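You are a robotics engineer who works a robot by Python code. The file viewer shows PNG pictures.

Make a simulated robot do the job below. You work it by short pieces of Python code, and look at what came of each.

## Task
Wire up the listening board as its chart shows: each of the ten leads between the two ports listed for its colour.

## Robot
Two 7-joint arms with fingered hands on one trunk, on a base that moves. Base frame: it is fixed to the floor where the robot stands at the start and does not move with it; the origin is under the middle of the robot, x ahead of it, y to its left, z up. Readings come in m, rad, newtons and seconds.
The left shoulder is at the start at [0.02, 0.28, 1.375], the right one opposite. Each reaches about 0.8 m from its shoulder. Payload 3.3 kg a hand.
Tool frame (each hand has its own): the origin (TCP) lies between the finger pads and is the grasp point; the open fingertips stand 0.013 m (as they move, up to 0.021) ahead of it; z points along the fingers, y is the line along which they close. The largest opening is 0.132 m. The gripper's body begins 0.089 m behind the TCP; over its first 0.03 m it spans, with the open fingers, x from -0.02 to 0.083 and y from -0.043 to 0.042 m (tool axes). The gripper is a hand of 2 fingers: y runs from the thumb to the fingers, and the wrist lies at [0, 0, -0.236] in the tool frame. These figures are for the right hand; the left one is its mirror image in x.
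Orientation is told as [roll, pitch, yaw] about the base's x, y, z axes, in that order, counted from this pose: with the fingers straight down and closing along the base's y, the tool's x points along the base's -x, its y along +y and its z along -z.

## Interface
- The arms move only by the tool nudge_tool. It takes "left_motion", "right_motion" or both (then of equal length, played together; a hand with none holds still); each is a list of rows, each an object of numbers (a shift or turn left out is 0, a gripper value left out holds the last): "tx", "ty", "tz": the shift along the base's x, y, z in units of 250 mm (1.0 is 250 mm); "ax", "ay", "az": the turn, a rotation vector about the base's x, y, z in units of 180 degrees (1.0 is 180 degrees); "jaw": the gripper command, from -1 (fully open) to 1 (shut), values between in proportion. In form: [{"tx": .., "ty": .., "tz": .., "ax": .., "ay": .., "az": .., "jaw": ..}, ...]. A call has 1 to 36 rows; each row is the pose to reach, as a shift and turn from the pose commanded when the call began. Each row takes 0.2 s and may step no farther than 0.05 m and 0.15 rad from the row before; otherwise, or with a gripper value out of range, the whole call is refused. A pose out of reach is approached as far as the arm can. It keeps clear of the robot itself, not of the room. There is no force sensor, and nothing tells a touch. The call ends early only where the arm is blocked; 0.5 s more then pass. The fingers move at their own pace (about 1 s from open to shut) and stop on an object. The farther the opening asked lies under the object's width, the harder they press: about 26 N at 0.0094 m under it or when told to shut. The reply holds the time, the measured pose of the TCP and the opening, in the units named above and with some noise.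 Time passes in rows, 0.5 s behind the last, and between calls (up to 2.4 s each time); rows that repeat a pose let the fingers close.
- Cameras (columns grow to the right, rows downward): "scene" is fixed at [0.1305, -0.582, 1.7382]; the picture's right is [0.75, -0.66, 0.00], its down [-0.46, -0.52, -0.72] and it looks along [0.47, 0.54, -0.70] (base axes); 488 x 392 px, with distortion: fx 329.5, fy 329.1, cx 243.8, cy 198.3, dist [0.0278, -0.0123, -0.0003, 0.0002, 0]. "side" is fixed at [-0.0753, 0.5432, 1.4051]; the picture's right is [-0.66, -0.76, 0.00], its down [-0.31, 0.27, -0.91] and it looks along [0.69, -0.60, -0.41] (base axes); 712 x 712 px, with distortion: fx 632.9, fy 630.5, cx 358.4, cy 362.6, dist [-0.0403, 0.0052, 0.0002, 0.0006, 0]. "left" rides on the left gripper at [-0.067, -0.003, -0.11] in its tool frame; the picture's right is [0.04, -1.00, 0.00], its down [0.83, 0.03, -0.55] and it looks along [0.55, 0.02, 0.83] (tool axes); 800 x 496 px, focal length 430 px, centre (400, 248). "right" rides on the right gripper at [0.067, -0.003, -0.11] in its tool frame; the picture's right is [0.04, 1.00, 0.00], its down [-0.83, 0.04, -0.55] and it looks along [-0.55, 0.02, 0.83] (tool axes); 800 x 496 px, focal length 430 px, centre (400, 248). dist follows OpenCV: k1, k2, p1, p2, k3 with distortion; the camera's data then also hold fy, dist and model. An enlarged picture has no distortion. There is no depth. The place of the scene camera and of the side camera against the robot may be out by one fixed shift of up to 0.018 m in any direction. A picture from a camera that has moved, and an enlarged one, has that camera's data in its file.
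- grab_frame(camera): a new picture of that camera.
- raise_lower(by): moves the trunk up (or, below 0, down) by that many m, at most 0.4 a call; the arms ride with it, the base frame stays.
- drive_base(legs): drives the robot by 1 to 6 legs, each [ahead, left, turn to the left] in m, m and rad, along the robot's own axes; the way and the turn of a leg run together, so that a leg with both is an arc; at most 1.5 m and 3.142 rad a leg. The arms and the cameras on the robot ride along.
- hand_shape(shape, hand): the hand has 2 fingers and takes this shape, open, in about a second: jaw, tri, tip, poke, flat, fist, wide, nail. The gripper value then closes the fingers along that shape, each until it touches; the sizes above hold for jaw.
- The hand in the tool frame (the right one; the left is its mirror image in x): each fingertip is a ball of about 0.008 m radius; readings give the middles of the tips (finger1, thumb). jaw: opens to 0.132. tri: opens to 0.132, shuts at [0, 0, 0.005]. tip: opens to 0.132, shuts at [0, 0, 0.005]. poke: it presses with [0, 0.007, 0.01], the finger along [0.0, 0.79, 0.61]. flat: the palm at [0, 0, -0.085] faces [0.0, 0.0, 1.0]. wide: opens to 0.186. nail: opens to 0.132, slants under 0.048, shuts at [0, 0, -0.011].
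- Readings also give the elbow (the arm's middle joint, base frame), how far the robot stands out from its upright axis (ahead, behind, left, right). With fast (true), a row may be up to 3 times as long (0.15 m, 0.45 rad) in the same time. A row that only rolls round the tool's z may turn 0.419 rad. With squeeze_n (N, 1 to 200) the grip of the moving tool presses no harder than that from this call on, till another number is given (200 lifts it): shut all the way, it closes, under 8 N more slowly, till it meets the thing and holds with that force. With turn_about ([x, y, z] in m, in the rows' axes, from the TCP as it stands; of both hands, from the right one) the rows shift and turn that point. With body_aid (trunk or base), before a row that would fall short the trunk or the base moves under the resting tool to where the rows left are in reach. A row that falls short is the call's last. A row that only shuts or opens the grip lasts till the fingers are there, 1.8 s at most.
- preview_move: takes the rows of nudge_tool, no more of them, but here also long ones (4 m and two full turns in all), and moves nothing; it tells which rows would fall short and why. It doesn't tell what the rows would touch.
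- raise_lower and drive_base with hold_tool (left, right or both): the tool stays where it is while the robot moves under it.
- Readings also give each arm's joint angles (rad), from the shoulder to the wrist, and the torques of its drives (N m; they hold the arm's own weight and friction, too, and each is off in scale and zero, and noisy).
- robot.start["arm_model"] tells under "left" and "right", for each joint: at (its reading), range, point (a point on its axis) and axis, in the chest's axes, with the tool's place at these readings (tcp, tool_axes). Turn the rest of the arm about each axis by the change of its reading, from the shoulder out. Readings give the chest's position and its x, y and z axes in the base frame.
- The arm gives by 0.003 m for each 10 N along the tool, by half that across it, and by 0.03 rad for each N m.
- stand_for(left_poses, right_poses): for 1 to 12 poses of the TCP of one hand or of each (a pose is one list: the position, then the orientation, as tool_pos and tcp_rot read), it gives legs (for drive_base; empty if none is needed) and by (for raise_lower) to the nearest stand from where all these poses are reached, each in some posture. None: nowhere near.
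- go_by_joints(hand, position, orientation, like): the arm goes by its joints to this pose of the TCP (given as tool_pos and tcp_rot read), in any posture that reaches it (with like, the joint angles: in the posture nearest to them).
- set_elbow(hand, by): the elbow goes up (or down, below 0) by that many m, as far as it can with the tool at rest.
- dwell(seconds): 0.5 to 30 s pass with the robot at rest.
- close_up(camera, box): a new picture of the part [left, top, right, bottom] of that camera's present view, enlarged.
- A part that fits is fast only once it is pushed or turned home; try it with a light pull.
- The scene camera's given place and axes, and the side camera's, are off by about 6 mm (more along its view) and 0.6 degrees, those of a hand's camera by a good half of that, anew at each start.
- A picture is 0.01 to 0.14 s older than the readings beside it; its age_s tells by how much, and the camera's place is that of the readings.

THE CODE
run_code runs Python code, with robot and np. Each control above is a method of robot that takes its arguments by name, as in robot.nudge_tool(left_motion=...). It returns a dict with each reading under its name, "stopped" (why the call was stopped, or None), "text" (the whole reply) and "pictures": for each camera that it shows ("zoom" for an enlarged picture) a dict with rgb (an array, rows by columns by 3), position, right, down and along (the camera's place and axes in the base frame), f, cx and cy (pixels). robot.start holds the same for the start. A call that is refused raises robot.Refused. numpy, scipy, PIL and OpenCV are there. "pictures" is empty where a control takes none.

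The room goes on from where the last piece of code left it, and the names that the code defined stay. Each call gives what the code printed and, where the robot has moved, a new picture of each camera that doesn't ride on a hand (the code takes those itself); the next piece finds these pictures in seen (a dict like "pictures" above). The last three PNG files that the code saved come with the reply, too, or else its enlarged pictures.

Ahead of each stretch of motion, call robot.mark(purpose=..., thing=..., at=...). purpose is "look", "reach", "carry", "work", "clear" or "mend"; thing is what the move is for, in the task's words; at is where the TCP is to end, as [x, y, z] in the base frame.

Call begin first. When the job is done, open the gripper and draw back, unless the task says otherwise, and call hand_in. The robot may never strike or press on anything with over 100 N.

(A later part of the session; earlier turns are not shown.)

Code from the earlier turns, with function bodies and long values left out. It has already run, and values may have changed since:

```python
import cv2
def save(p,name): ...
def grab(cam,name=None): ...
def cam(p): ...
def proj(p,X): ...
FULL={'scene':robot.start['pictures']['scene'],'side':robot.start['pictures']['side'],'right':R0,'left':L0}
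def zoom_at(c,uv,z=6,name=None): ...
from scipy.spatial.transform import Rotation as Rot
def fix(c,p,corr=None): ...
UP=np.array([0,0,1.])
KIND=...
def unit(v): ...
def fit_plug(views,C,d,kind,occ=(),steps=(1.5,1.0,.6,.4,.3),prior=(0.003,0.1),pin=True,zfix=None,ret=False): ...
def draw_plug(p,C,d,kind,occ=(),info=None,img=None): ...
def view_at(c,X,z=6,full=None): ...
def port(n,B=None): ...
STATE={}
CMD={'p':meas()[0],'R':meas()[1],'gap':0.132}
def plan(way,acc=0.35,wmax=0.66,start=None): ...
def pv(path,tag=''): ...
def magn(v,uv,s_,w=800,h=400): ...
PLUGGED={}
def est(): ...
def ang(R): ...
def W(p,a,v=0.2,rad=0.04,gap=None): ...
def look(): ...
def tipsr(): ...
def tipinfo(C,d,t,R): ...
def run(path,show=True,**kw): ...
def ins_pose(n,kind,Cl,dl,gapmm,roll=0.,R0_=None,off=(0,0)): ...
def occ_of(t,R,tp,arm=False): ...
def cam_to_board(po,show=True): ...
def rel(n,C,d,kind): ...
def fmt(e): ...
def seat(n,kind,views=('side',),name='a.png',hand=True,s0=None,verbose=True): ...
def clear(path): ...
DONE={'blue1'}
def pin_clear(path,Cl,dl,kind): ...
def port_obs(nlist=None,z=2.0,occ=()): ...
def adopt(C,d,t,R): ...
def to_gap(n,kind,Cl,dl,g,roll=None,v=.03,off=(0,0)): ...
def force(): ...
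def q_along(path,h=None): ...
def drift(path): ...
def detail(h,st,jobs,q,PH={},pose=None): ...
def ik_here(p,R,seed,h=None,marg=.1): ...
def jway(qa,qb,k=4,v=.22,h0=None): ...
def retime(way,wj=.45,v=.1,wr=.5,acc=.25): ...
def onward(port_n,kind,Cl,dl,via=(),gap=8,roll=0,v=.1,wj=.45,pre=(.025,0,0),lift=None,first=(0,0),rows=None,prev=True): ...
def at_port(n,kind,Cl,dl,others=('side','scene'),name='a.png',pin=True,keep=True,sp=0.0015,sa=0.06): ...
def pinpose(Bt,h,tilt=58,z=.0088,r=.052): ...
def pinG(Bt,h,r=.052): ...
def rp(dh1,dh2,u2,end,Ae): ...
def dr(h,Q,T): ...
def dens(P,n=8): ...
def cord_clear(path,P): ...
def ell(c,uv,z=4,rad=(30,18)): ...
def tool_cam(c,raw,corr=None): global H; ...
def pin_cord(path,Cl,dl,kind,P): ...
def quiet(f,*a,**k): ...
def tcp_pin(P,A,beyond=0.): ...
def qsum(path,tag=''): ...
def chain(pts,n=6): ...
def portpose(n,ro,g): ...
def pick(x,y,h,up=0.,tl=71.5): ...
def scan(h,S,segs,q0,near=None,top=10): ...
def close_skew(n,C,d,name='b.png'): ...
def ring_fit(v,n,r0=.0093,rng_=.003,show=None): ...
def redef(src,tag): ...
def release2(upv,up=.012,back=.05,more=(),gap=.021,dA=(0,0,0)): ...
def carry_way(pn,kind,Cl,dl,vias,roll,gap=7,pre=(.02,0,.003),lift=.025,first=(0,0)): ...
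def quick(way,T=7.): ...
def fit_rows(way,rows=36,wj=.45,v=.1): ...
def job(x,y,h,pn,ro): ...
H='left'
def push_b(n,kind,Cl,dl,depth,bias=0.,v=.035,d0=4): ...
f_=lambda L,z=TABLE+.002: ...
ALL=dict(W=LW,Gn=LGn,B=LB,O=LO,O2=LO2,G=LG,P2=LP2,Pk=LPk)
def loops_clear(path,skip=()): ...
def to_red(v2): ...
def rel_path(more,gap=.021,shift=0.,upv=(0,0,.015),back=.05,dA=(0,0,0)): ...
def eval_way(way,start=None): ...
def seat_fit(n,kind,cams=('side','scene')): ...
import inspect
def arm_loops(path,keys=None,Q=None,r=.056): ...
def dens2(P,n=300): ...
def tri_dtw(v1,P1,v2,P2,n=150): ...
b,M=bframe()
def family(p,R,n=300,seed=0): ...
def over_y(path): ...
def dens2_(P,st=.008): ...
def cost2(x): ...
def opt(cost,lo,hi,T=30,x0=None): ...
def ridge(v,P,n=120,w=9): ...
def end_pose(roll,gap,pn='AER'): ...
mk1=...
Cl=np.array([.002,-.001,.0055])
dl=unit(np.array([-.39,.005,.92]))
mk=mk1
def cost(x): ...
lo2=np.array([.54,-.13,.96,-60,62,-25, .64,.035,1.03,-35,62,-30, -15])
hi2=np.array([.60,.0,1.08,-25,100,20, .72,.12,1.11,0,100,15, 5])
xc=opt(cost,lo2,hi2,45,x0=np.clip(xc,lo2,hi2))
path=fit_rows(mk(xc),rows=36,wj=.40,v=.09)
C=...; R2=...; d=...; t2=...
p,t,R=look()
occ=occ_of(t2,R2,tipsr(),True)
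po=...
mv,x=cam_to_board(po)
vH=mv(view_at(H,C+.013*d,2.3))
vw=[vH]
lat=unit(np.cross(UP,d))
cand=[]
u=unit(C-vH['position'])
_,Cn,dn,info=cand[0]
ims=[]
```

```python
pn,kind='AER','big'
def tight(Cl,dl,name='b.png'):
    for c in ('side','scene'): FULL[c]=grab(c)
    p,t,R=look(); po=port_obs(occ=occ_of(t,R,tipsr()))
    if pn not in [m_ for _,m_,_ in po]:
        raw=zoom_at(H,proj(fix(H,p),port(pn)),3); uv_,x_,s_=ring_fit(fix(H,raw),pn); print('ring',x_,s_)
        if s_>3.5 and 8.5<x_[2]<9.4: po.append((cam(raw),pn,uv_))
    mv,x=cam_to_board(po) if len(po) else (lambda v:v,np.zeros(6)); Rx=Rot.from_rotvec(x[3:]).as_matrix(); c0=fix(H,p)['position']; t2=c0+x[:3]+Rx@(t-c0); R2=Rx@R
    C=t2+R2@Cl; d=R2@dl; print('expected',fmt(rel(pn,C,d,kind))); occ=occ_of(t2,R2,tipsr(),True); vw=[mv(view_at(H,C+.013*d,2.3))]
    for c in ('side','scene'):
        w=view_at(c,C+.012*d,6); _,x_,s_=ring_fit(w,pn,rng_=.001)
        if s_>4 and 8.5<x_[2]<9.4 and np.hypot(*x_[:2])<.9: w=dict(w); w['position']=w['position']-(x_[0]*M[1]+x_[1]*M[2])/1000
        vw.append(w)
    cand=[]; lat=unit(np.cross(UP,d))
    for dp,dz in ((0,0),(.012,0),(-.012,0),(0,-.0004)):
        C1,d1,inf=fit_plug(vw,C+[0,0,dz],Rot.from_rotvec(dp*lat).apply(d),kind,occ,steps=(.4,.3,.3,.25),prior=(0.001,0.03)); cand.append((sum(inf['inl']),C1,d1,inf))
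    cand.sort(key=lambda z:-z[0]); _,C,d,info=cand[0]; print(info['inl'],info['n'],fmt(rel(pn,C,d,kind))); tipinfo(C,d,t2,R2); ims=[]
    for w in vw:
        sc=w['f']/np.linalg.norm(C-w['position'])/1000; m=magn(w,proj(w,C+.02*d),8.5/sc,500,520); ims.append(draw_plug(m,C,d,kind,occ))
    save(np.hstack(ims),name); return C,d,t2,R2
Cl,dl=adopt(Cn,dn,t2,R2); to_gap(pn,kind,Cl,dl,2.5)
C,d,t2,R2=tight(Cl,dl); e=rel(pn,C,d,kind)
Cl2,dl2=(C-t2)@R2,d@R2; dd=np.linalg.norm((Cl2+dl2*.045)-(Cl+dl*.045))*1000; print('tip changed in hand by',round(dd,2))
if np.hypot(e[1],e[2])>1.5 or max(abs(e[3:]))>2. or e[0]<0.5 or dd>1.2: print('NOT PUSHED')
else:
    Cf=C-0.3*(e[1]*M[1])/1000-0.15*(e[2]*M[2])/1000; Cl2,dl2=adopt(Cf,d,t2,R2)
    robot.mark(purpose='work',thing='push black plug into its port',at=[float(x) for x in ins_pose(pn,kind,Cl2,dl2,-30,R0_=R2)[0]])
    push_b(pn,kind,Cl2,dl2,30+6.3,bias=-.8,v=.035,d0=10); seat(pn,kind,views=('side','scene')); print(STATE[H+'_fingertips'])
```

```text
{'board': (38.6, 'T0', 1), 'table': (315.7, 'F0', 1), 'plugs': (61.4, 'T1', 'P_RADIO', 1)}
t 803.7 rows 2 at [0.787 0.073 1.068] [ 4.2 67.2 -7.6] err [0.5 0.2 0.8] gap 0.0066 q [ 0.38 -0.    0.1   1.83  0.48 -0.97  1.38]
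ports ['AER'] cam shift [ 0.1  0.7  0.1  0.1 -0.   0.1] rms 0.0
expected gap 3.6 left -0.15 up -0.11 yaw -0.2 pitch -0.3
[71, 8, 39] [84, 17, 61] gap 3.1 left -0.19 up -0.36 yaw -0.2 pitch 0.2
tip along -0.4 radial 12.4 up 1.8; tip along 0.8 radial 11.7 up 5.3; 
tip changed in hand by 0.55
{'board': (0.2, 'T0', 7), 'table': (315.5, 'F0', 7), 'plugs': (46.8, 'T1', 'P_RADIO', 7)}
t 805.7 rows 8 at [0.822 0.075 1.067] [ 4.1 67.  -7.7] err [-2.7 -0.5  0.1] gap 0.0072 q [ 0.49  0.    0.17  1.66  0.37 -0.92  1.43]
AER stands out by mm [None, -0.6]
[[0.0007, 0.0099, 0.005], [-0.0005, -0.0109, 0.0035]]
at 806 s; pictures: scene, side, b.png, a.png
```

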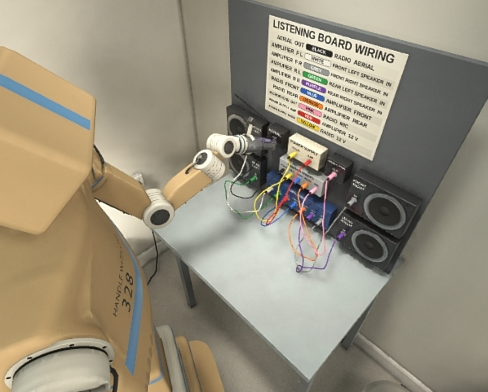

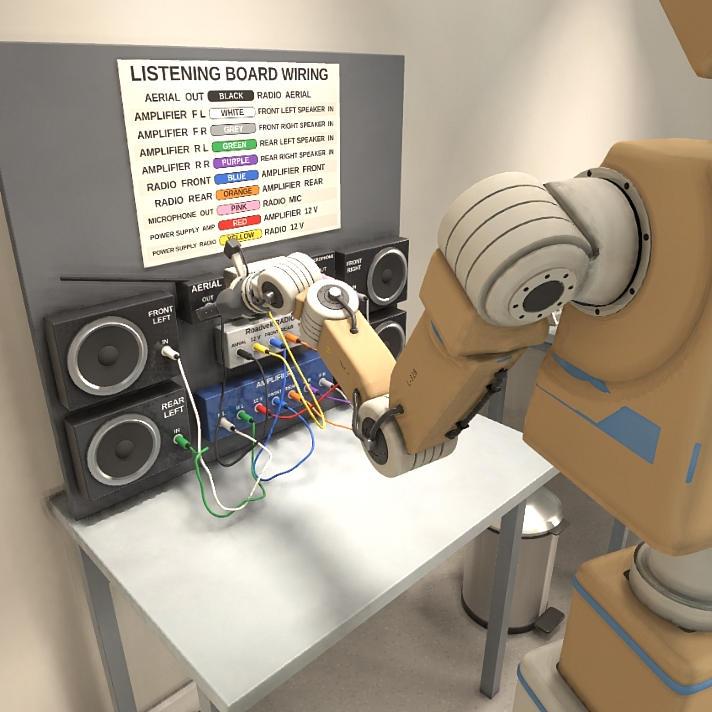

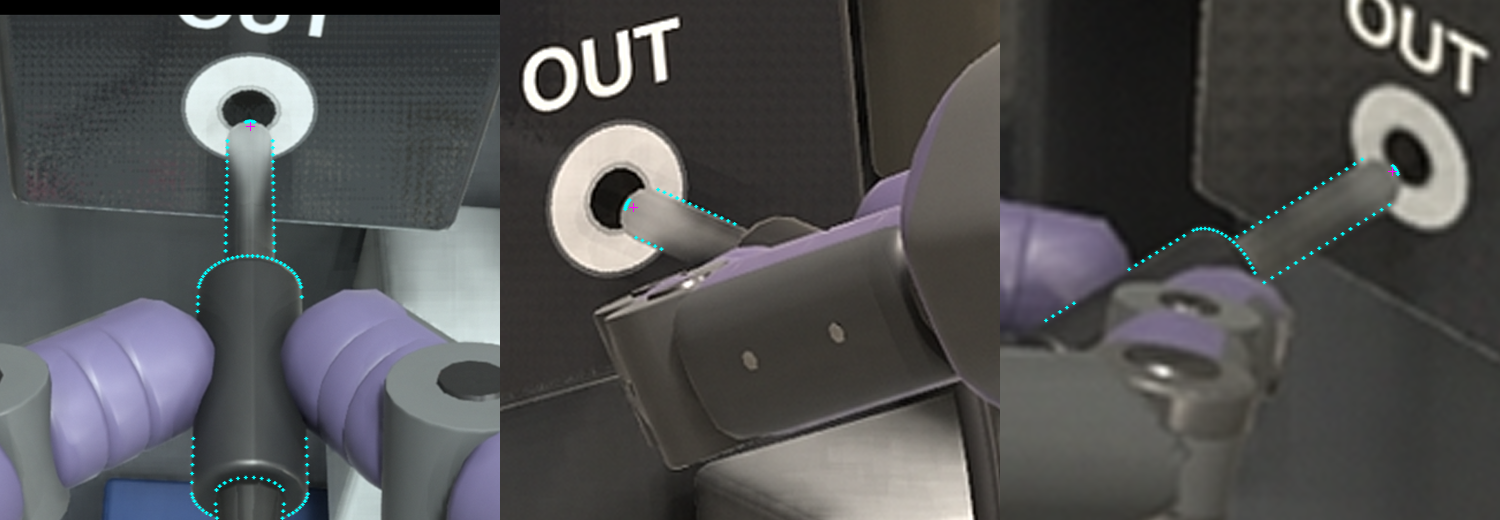

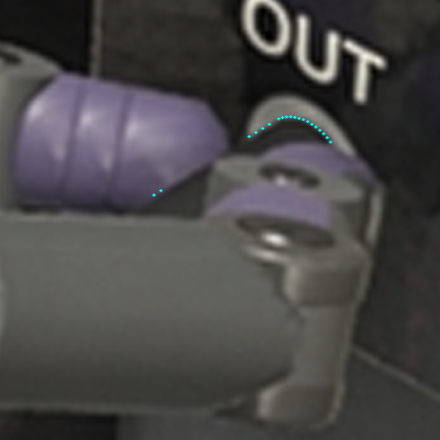

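```python
p,t,R=look(); Rx=np.eye(3); v=view_at(H,port('AER')-.015*M[0],2.7); occ=occ_of(t,R,tipsr(),True)
C1,d1,inf=fit_plug([v],port('AER')-.015*M[0],M[0],'big',occ,steps=(.5,.4,.3,.3),prior=(0.002,0.01),pin=False) if 'pin' in inspect.signature(fit_plug).parameters else (port('AER')-.015*M[0],M[0],None)
print(fmt(rel('AER',C1,d1,'big')),inf and inf['inl']); save(v['rgb'],'a.png'); tipinfo(C1,d1,t,R)
```

```text
gap -29.8 left -2.34 up 0.95 yaw -2.0 pitch 0.1 [30]
tip along 2.3 radial 10.1 up 0.8; tip along 2.3 radial 11.6 up 5.3;
at 806 s; pictures: a.png
```

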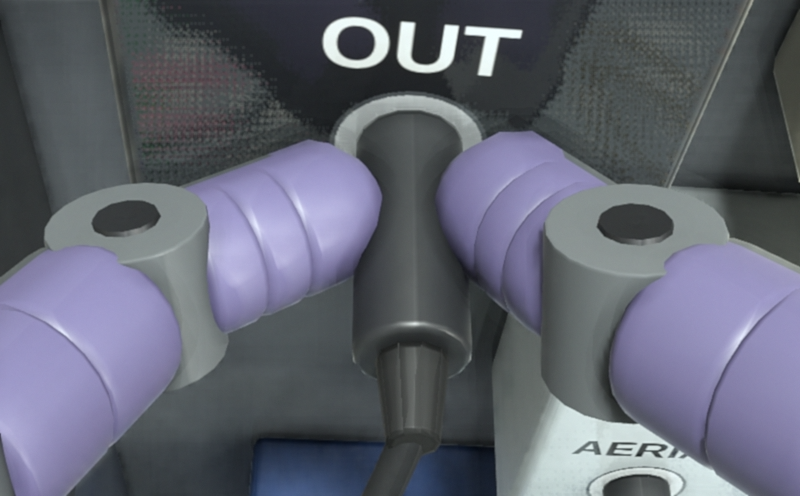

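```python
PLUGGED['AER']='black'; DONE.add('black2')
A0=ang(CMD['R']); t,R=est(); lag=(CMD['p']-t)@M[0]; pr=CMD['p']-max(0,lag-0.0007)*M[0]; print(lag)
pf=np.array([.49,.05,.91]); Af=[-20,66,0]
way=[W(pr-.02*M[0]+[0,0,.002],A0,v=.05,rad=.008),W(pr-.07*M[0]+[0,.0,.01],A0+[-2,2,2],v=.1,rad=.03,gap=.03),W([.60,.06,1.02],[-10,70,-2],v=.15,rad=.06,gap=.06),W(pf,Af,v=.15,gap=.08)]
path=[(pr,CMD['R'],0.0),(pr,CMD['R'],.021),(pr,CMD['R'],.021)]+plan(way,start=dict(p=pr,R=CMD['R'],gap=.021))
qsum(path); print(clear(path[1:]),loops_clear(path),arm_loops(path))
if pv(path):
    robot.mark(purpose='clear',thing='black plug in the aerial out port',at=[float(v) for v in pf]); run(path)
    for c in ('side','scene'): FULL[c]=grab(c)
    for n,col in PLUGGED.items():
        r_=seat_fit(n,KIND[col]); print(f'{n:8s} {col:7s}',r_[0],r_[1],r_[2])
```

```text
0.0031272342575771883
 20 err 0.1 min [-0.78 -0.03  0.01  1.63  0.02 -1.    1.32] max [ 0.5   0.09  0.17  2.37  0.5  -0.3   1.67] end [-0.78  0.09  0.01  2.24  0.02 -0.3   1.65]
{'board': (2.6, 'T0', 0), 'table': (160.1, 'T0', 18), 'plugs': (3.9, 'T0', 'AER', 0)} {} {}
 20 every row is in reach
t 811.6 rows 20 at [0.492 0.05  0.911] [-20.   66.2  -0.1] err [2.  0.1 1.3] gap 0.0796 q [-0.79  0.13 -0.02  2.24  0.06 -0.3   1.67]
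A_FRONT  blue    [-0.26  0.15  0.02  0.15  1.06] [76, 63] [99, 104]
R_FRONT  blue    [-0.25  0.13  0.08 -0.27  0.02] [91, 60] [105, 88]
S_RL     green   [-0.07  0.02  0.1   0.14  0.25] [87, 84] [101, 110]
A_RL     green   [-0.29 -0.02  0.03  0.53  0.45] [89, 75] [110, 104]
A_FL     white   [-0.24 -0.03 -0.03 -0.05  0.55] [70, 45] [97, 75]
S_FL     white   [-0.38  0.05 -0.03  0.04  0.38] [71, 57] [111, 99]
A_FR     grey    [-0.44  0.26  0.08  0.4   0.46] [57, 61] [86, 80]
S_FR     grey    [-0.39  0.18  0.02  0.22  0.35] [65, 65] [104, 105]
A_REAR   orange  [-0.17  0.12  0.09  0.03  0.32] [73, 51] [89, 91]
R_REAR   orange  [-0.19  0.09 -0.01  0.08  0.17] [91, 60] [124, 112]
A_RR     purple  [-0.26  0.24  0.19  0.41  0.45] [70, 51] [91, 108]
S_RR     purple  [-0.4   0.13  0.25  0.36  0.35] [66, 60] [89, 106]
R_MIC    pink    [-0.33  0.15  0.03  0.24  0.48] [85, 81] [113, 116]
MIC      pink    [-0.26  0.26  0.19 -0.45 -0.  ] [86, 101] [123, 132]
A_12     red     [-0.24  0.08  0.12 -0.02 -0.21] [85, 51] [103, 70]
P_AMP    red     [-0.17 -0.05  0.02  1.78  0.58] [91, 59] [115, 101]
R_12     yellow  [-0.18  0.1   0.05  0.76  0.48] [93, 70] [120, 107]
P_RADIO  yellow  [-0.29  0.12  0.03 -0.38  0.06] [97, 75] [119, 105]
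R_AER    black   [-0.54 -0.12 -0.1  -0.09 -0.15] [73, 56] [108, 110]
AER      black   [-0.39 -0.17 -0.24  0.21  0.31] [72, 54] [103, 98]
at 812 s; pictures: scene, side, 2850_zoom.png, 2851_zoom.png, 2852_zoom.png
```

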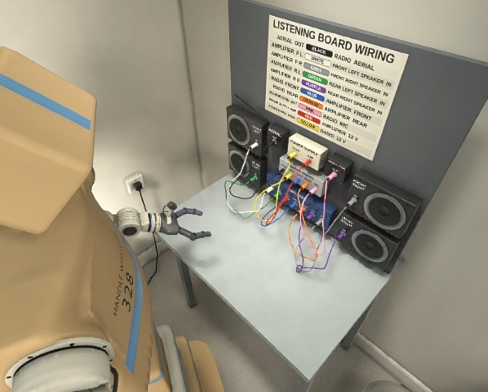

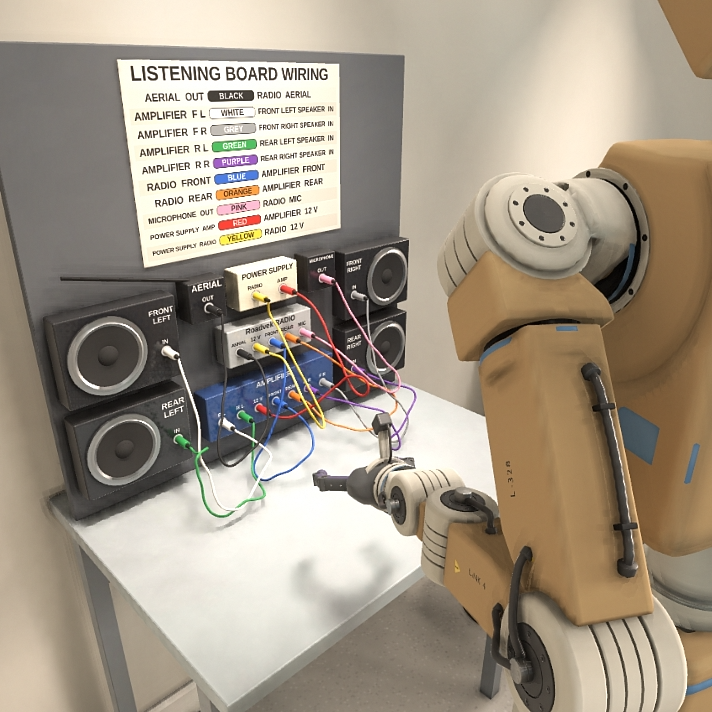

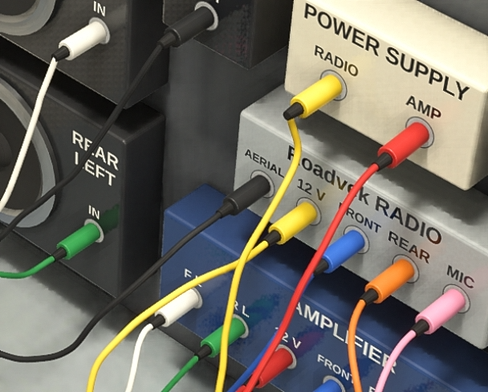

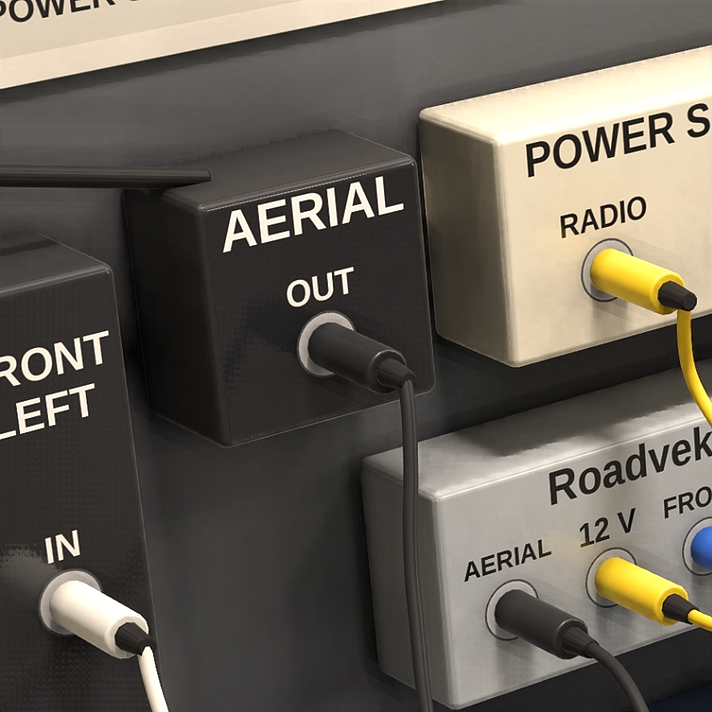

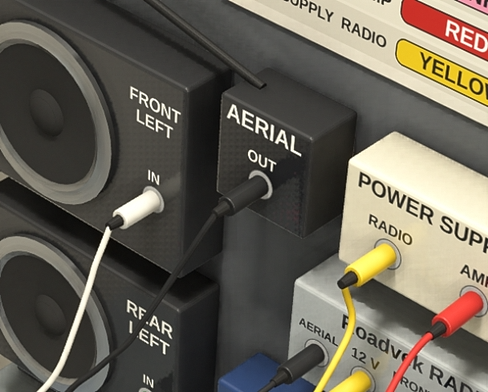

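```python
a=robot.close_up(camera='side',box=[110,45,350,285])['pictures']['zoom']['rgb']; save(a,'a.png')
b_=robot.close_up(camera='side',box=[150,230,420,500])['pictures']['zoom']['rgb']; save(b_,'b.png')
c_=robot.close_up(camera='scene',box=[222,110,402,255])['pictures']['zoom']['rgb']; save(cv2.resize(c_,None,fx=2.2,fy=2.2,interpolation=cv2.INTER_CUBIC),'c.png')
print(STATE['left_finger_gap'],STATE['right_finger_gap'],STATE['left_tool_pos'],STATE['right_tool_pos'])
```

```text
0.0796 0.0213 [0.492, 0.0501, 0.9113] [0.3047, -0.6121, 1.0207]
at 812 s; pictures: a.png, b.png, c.png
```

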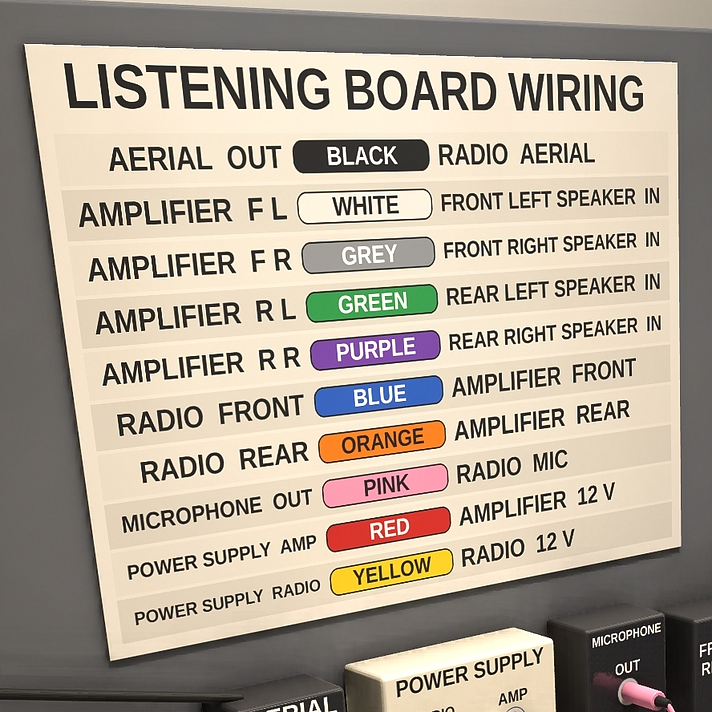

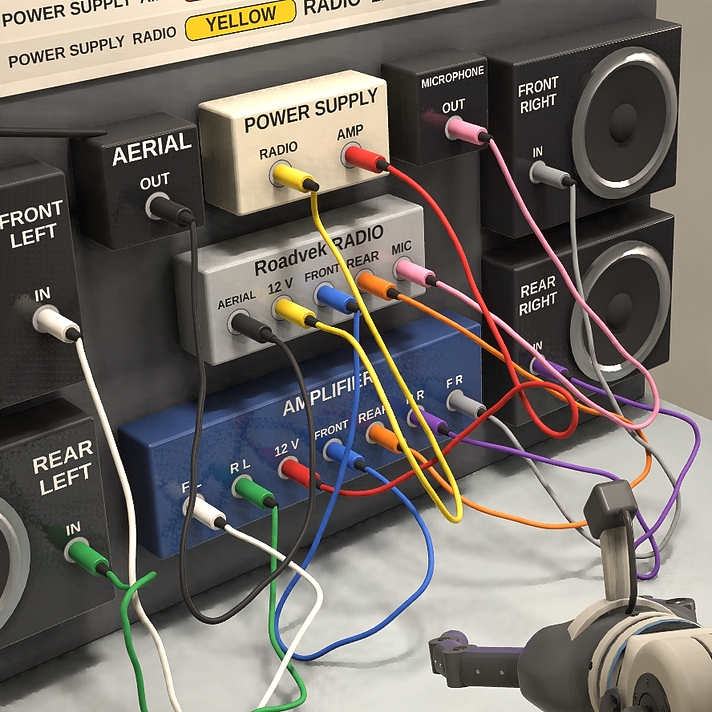

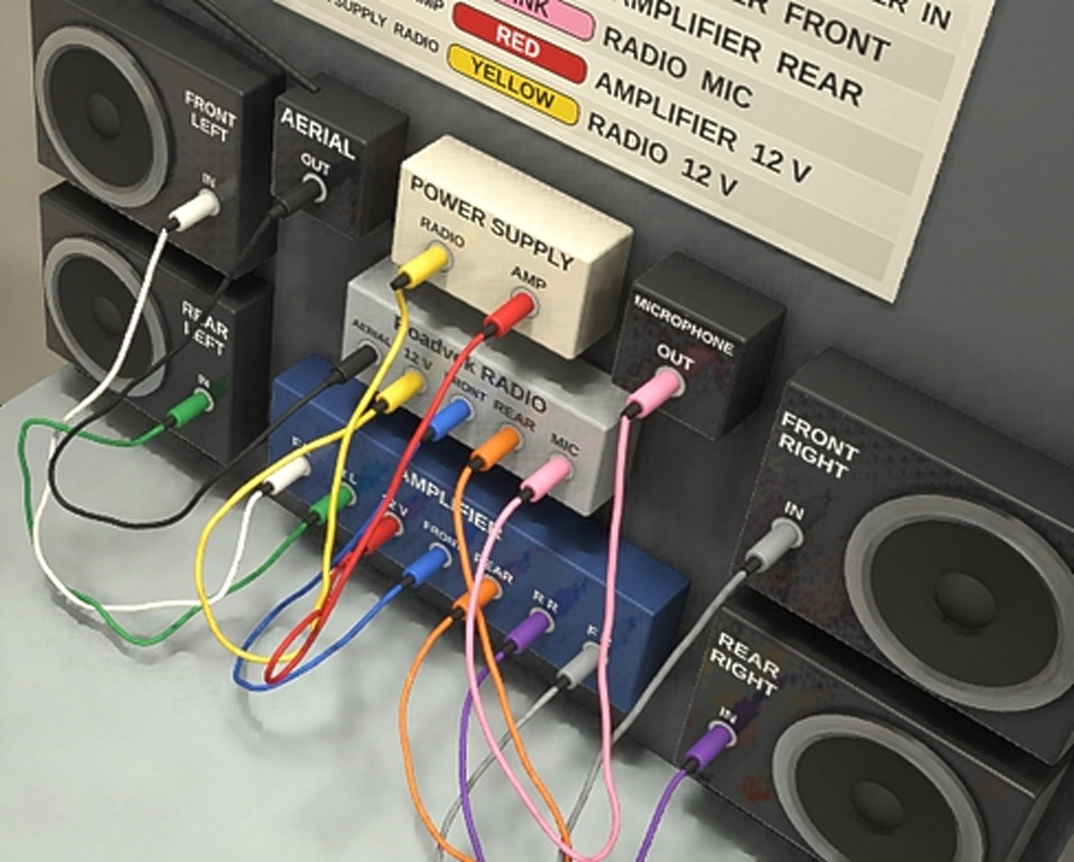

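Request:
hand_in()

```text
Handed in.
```

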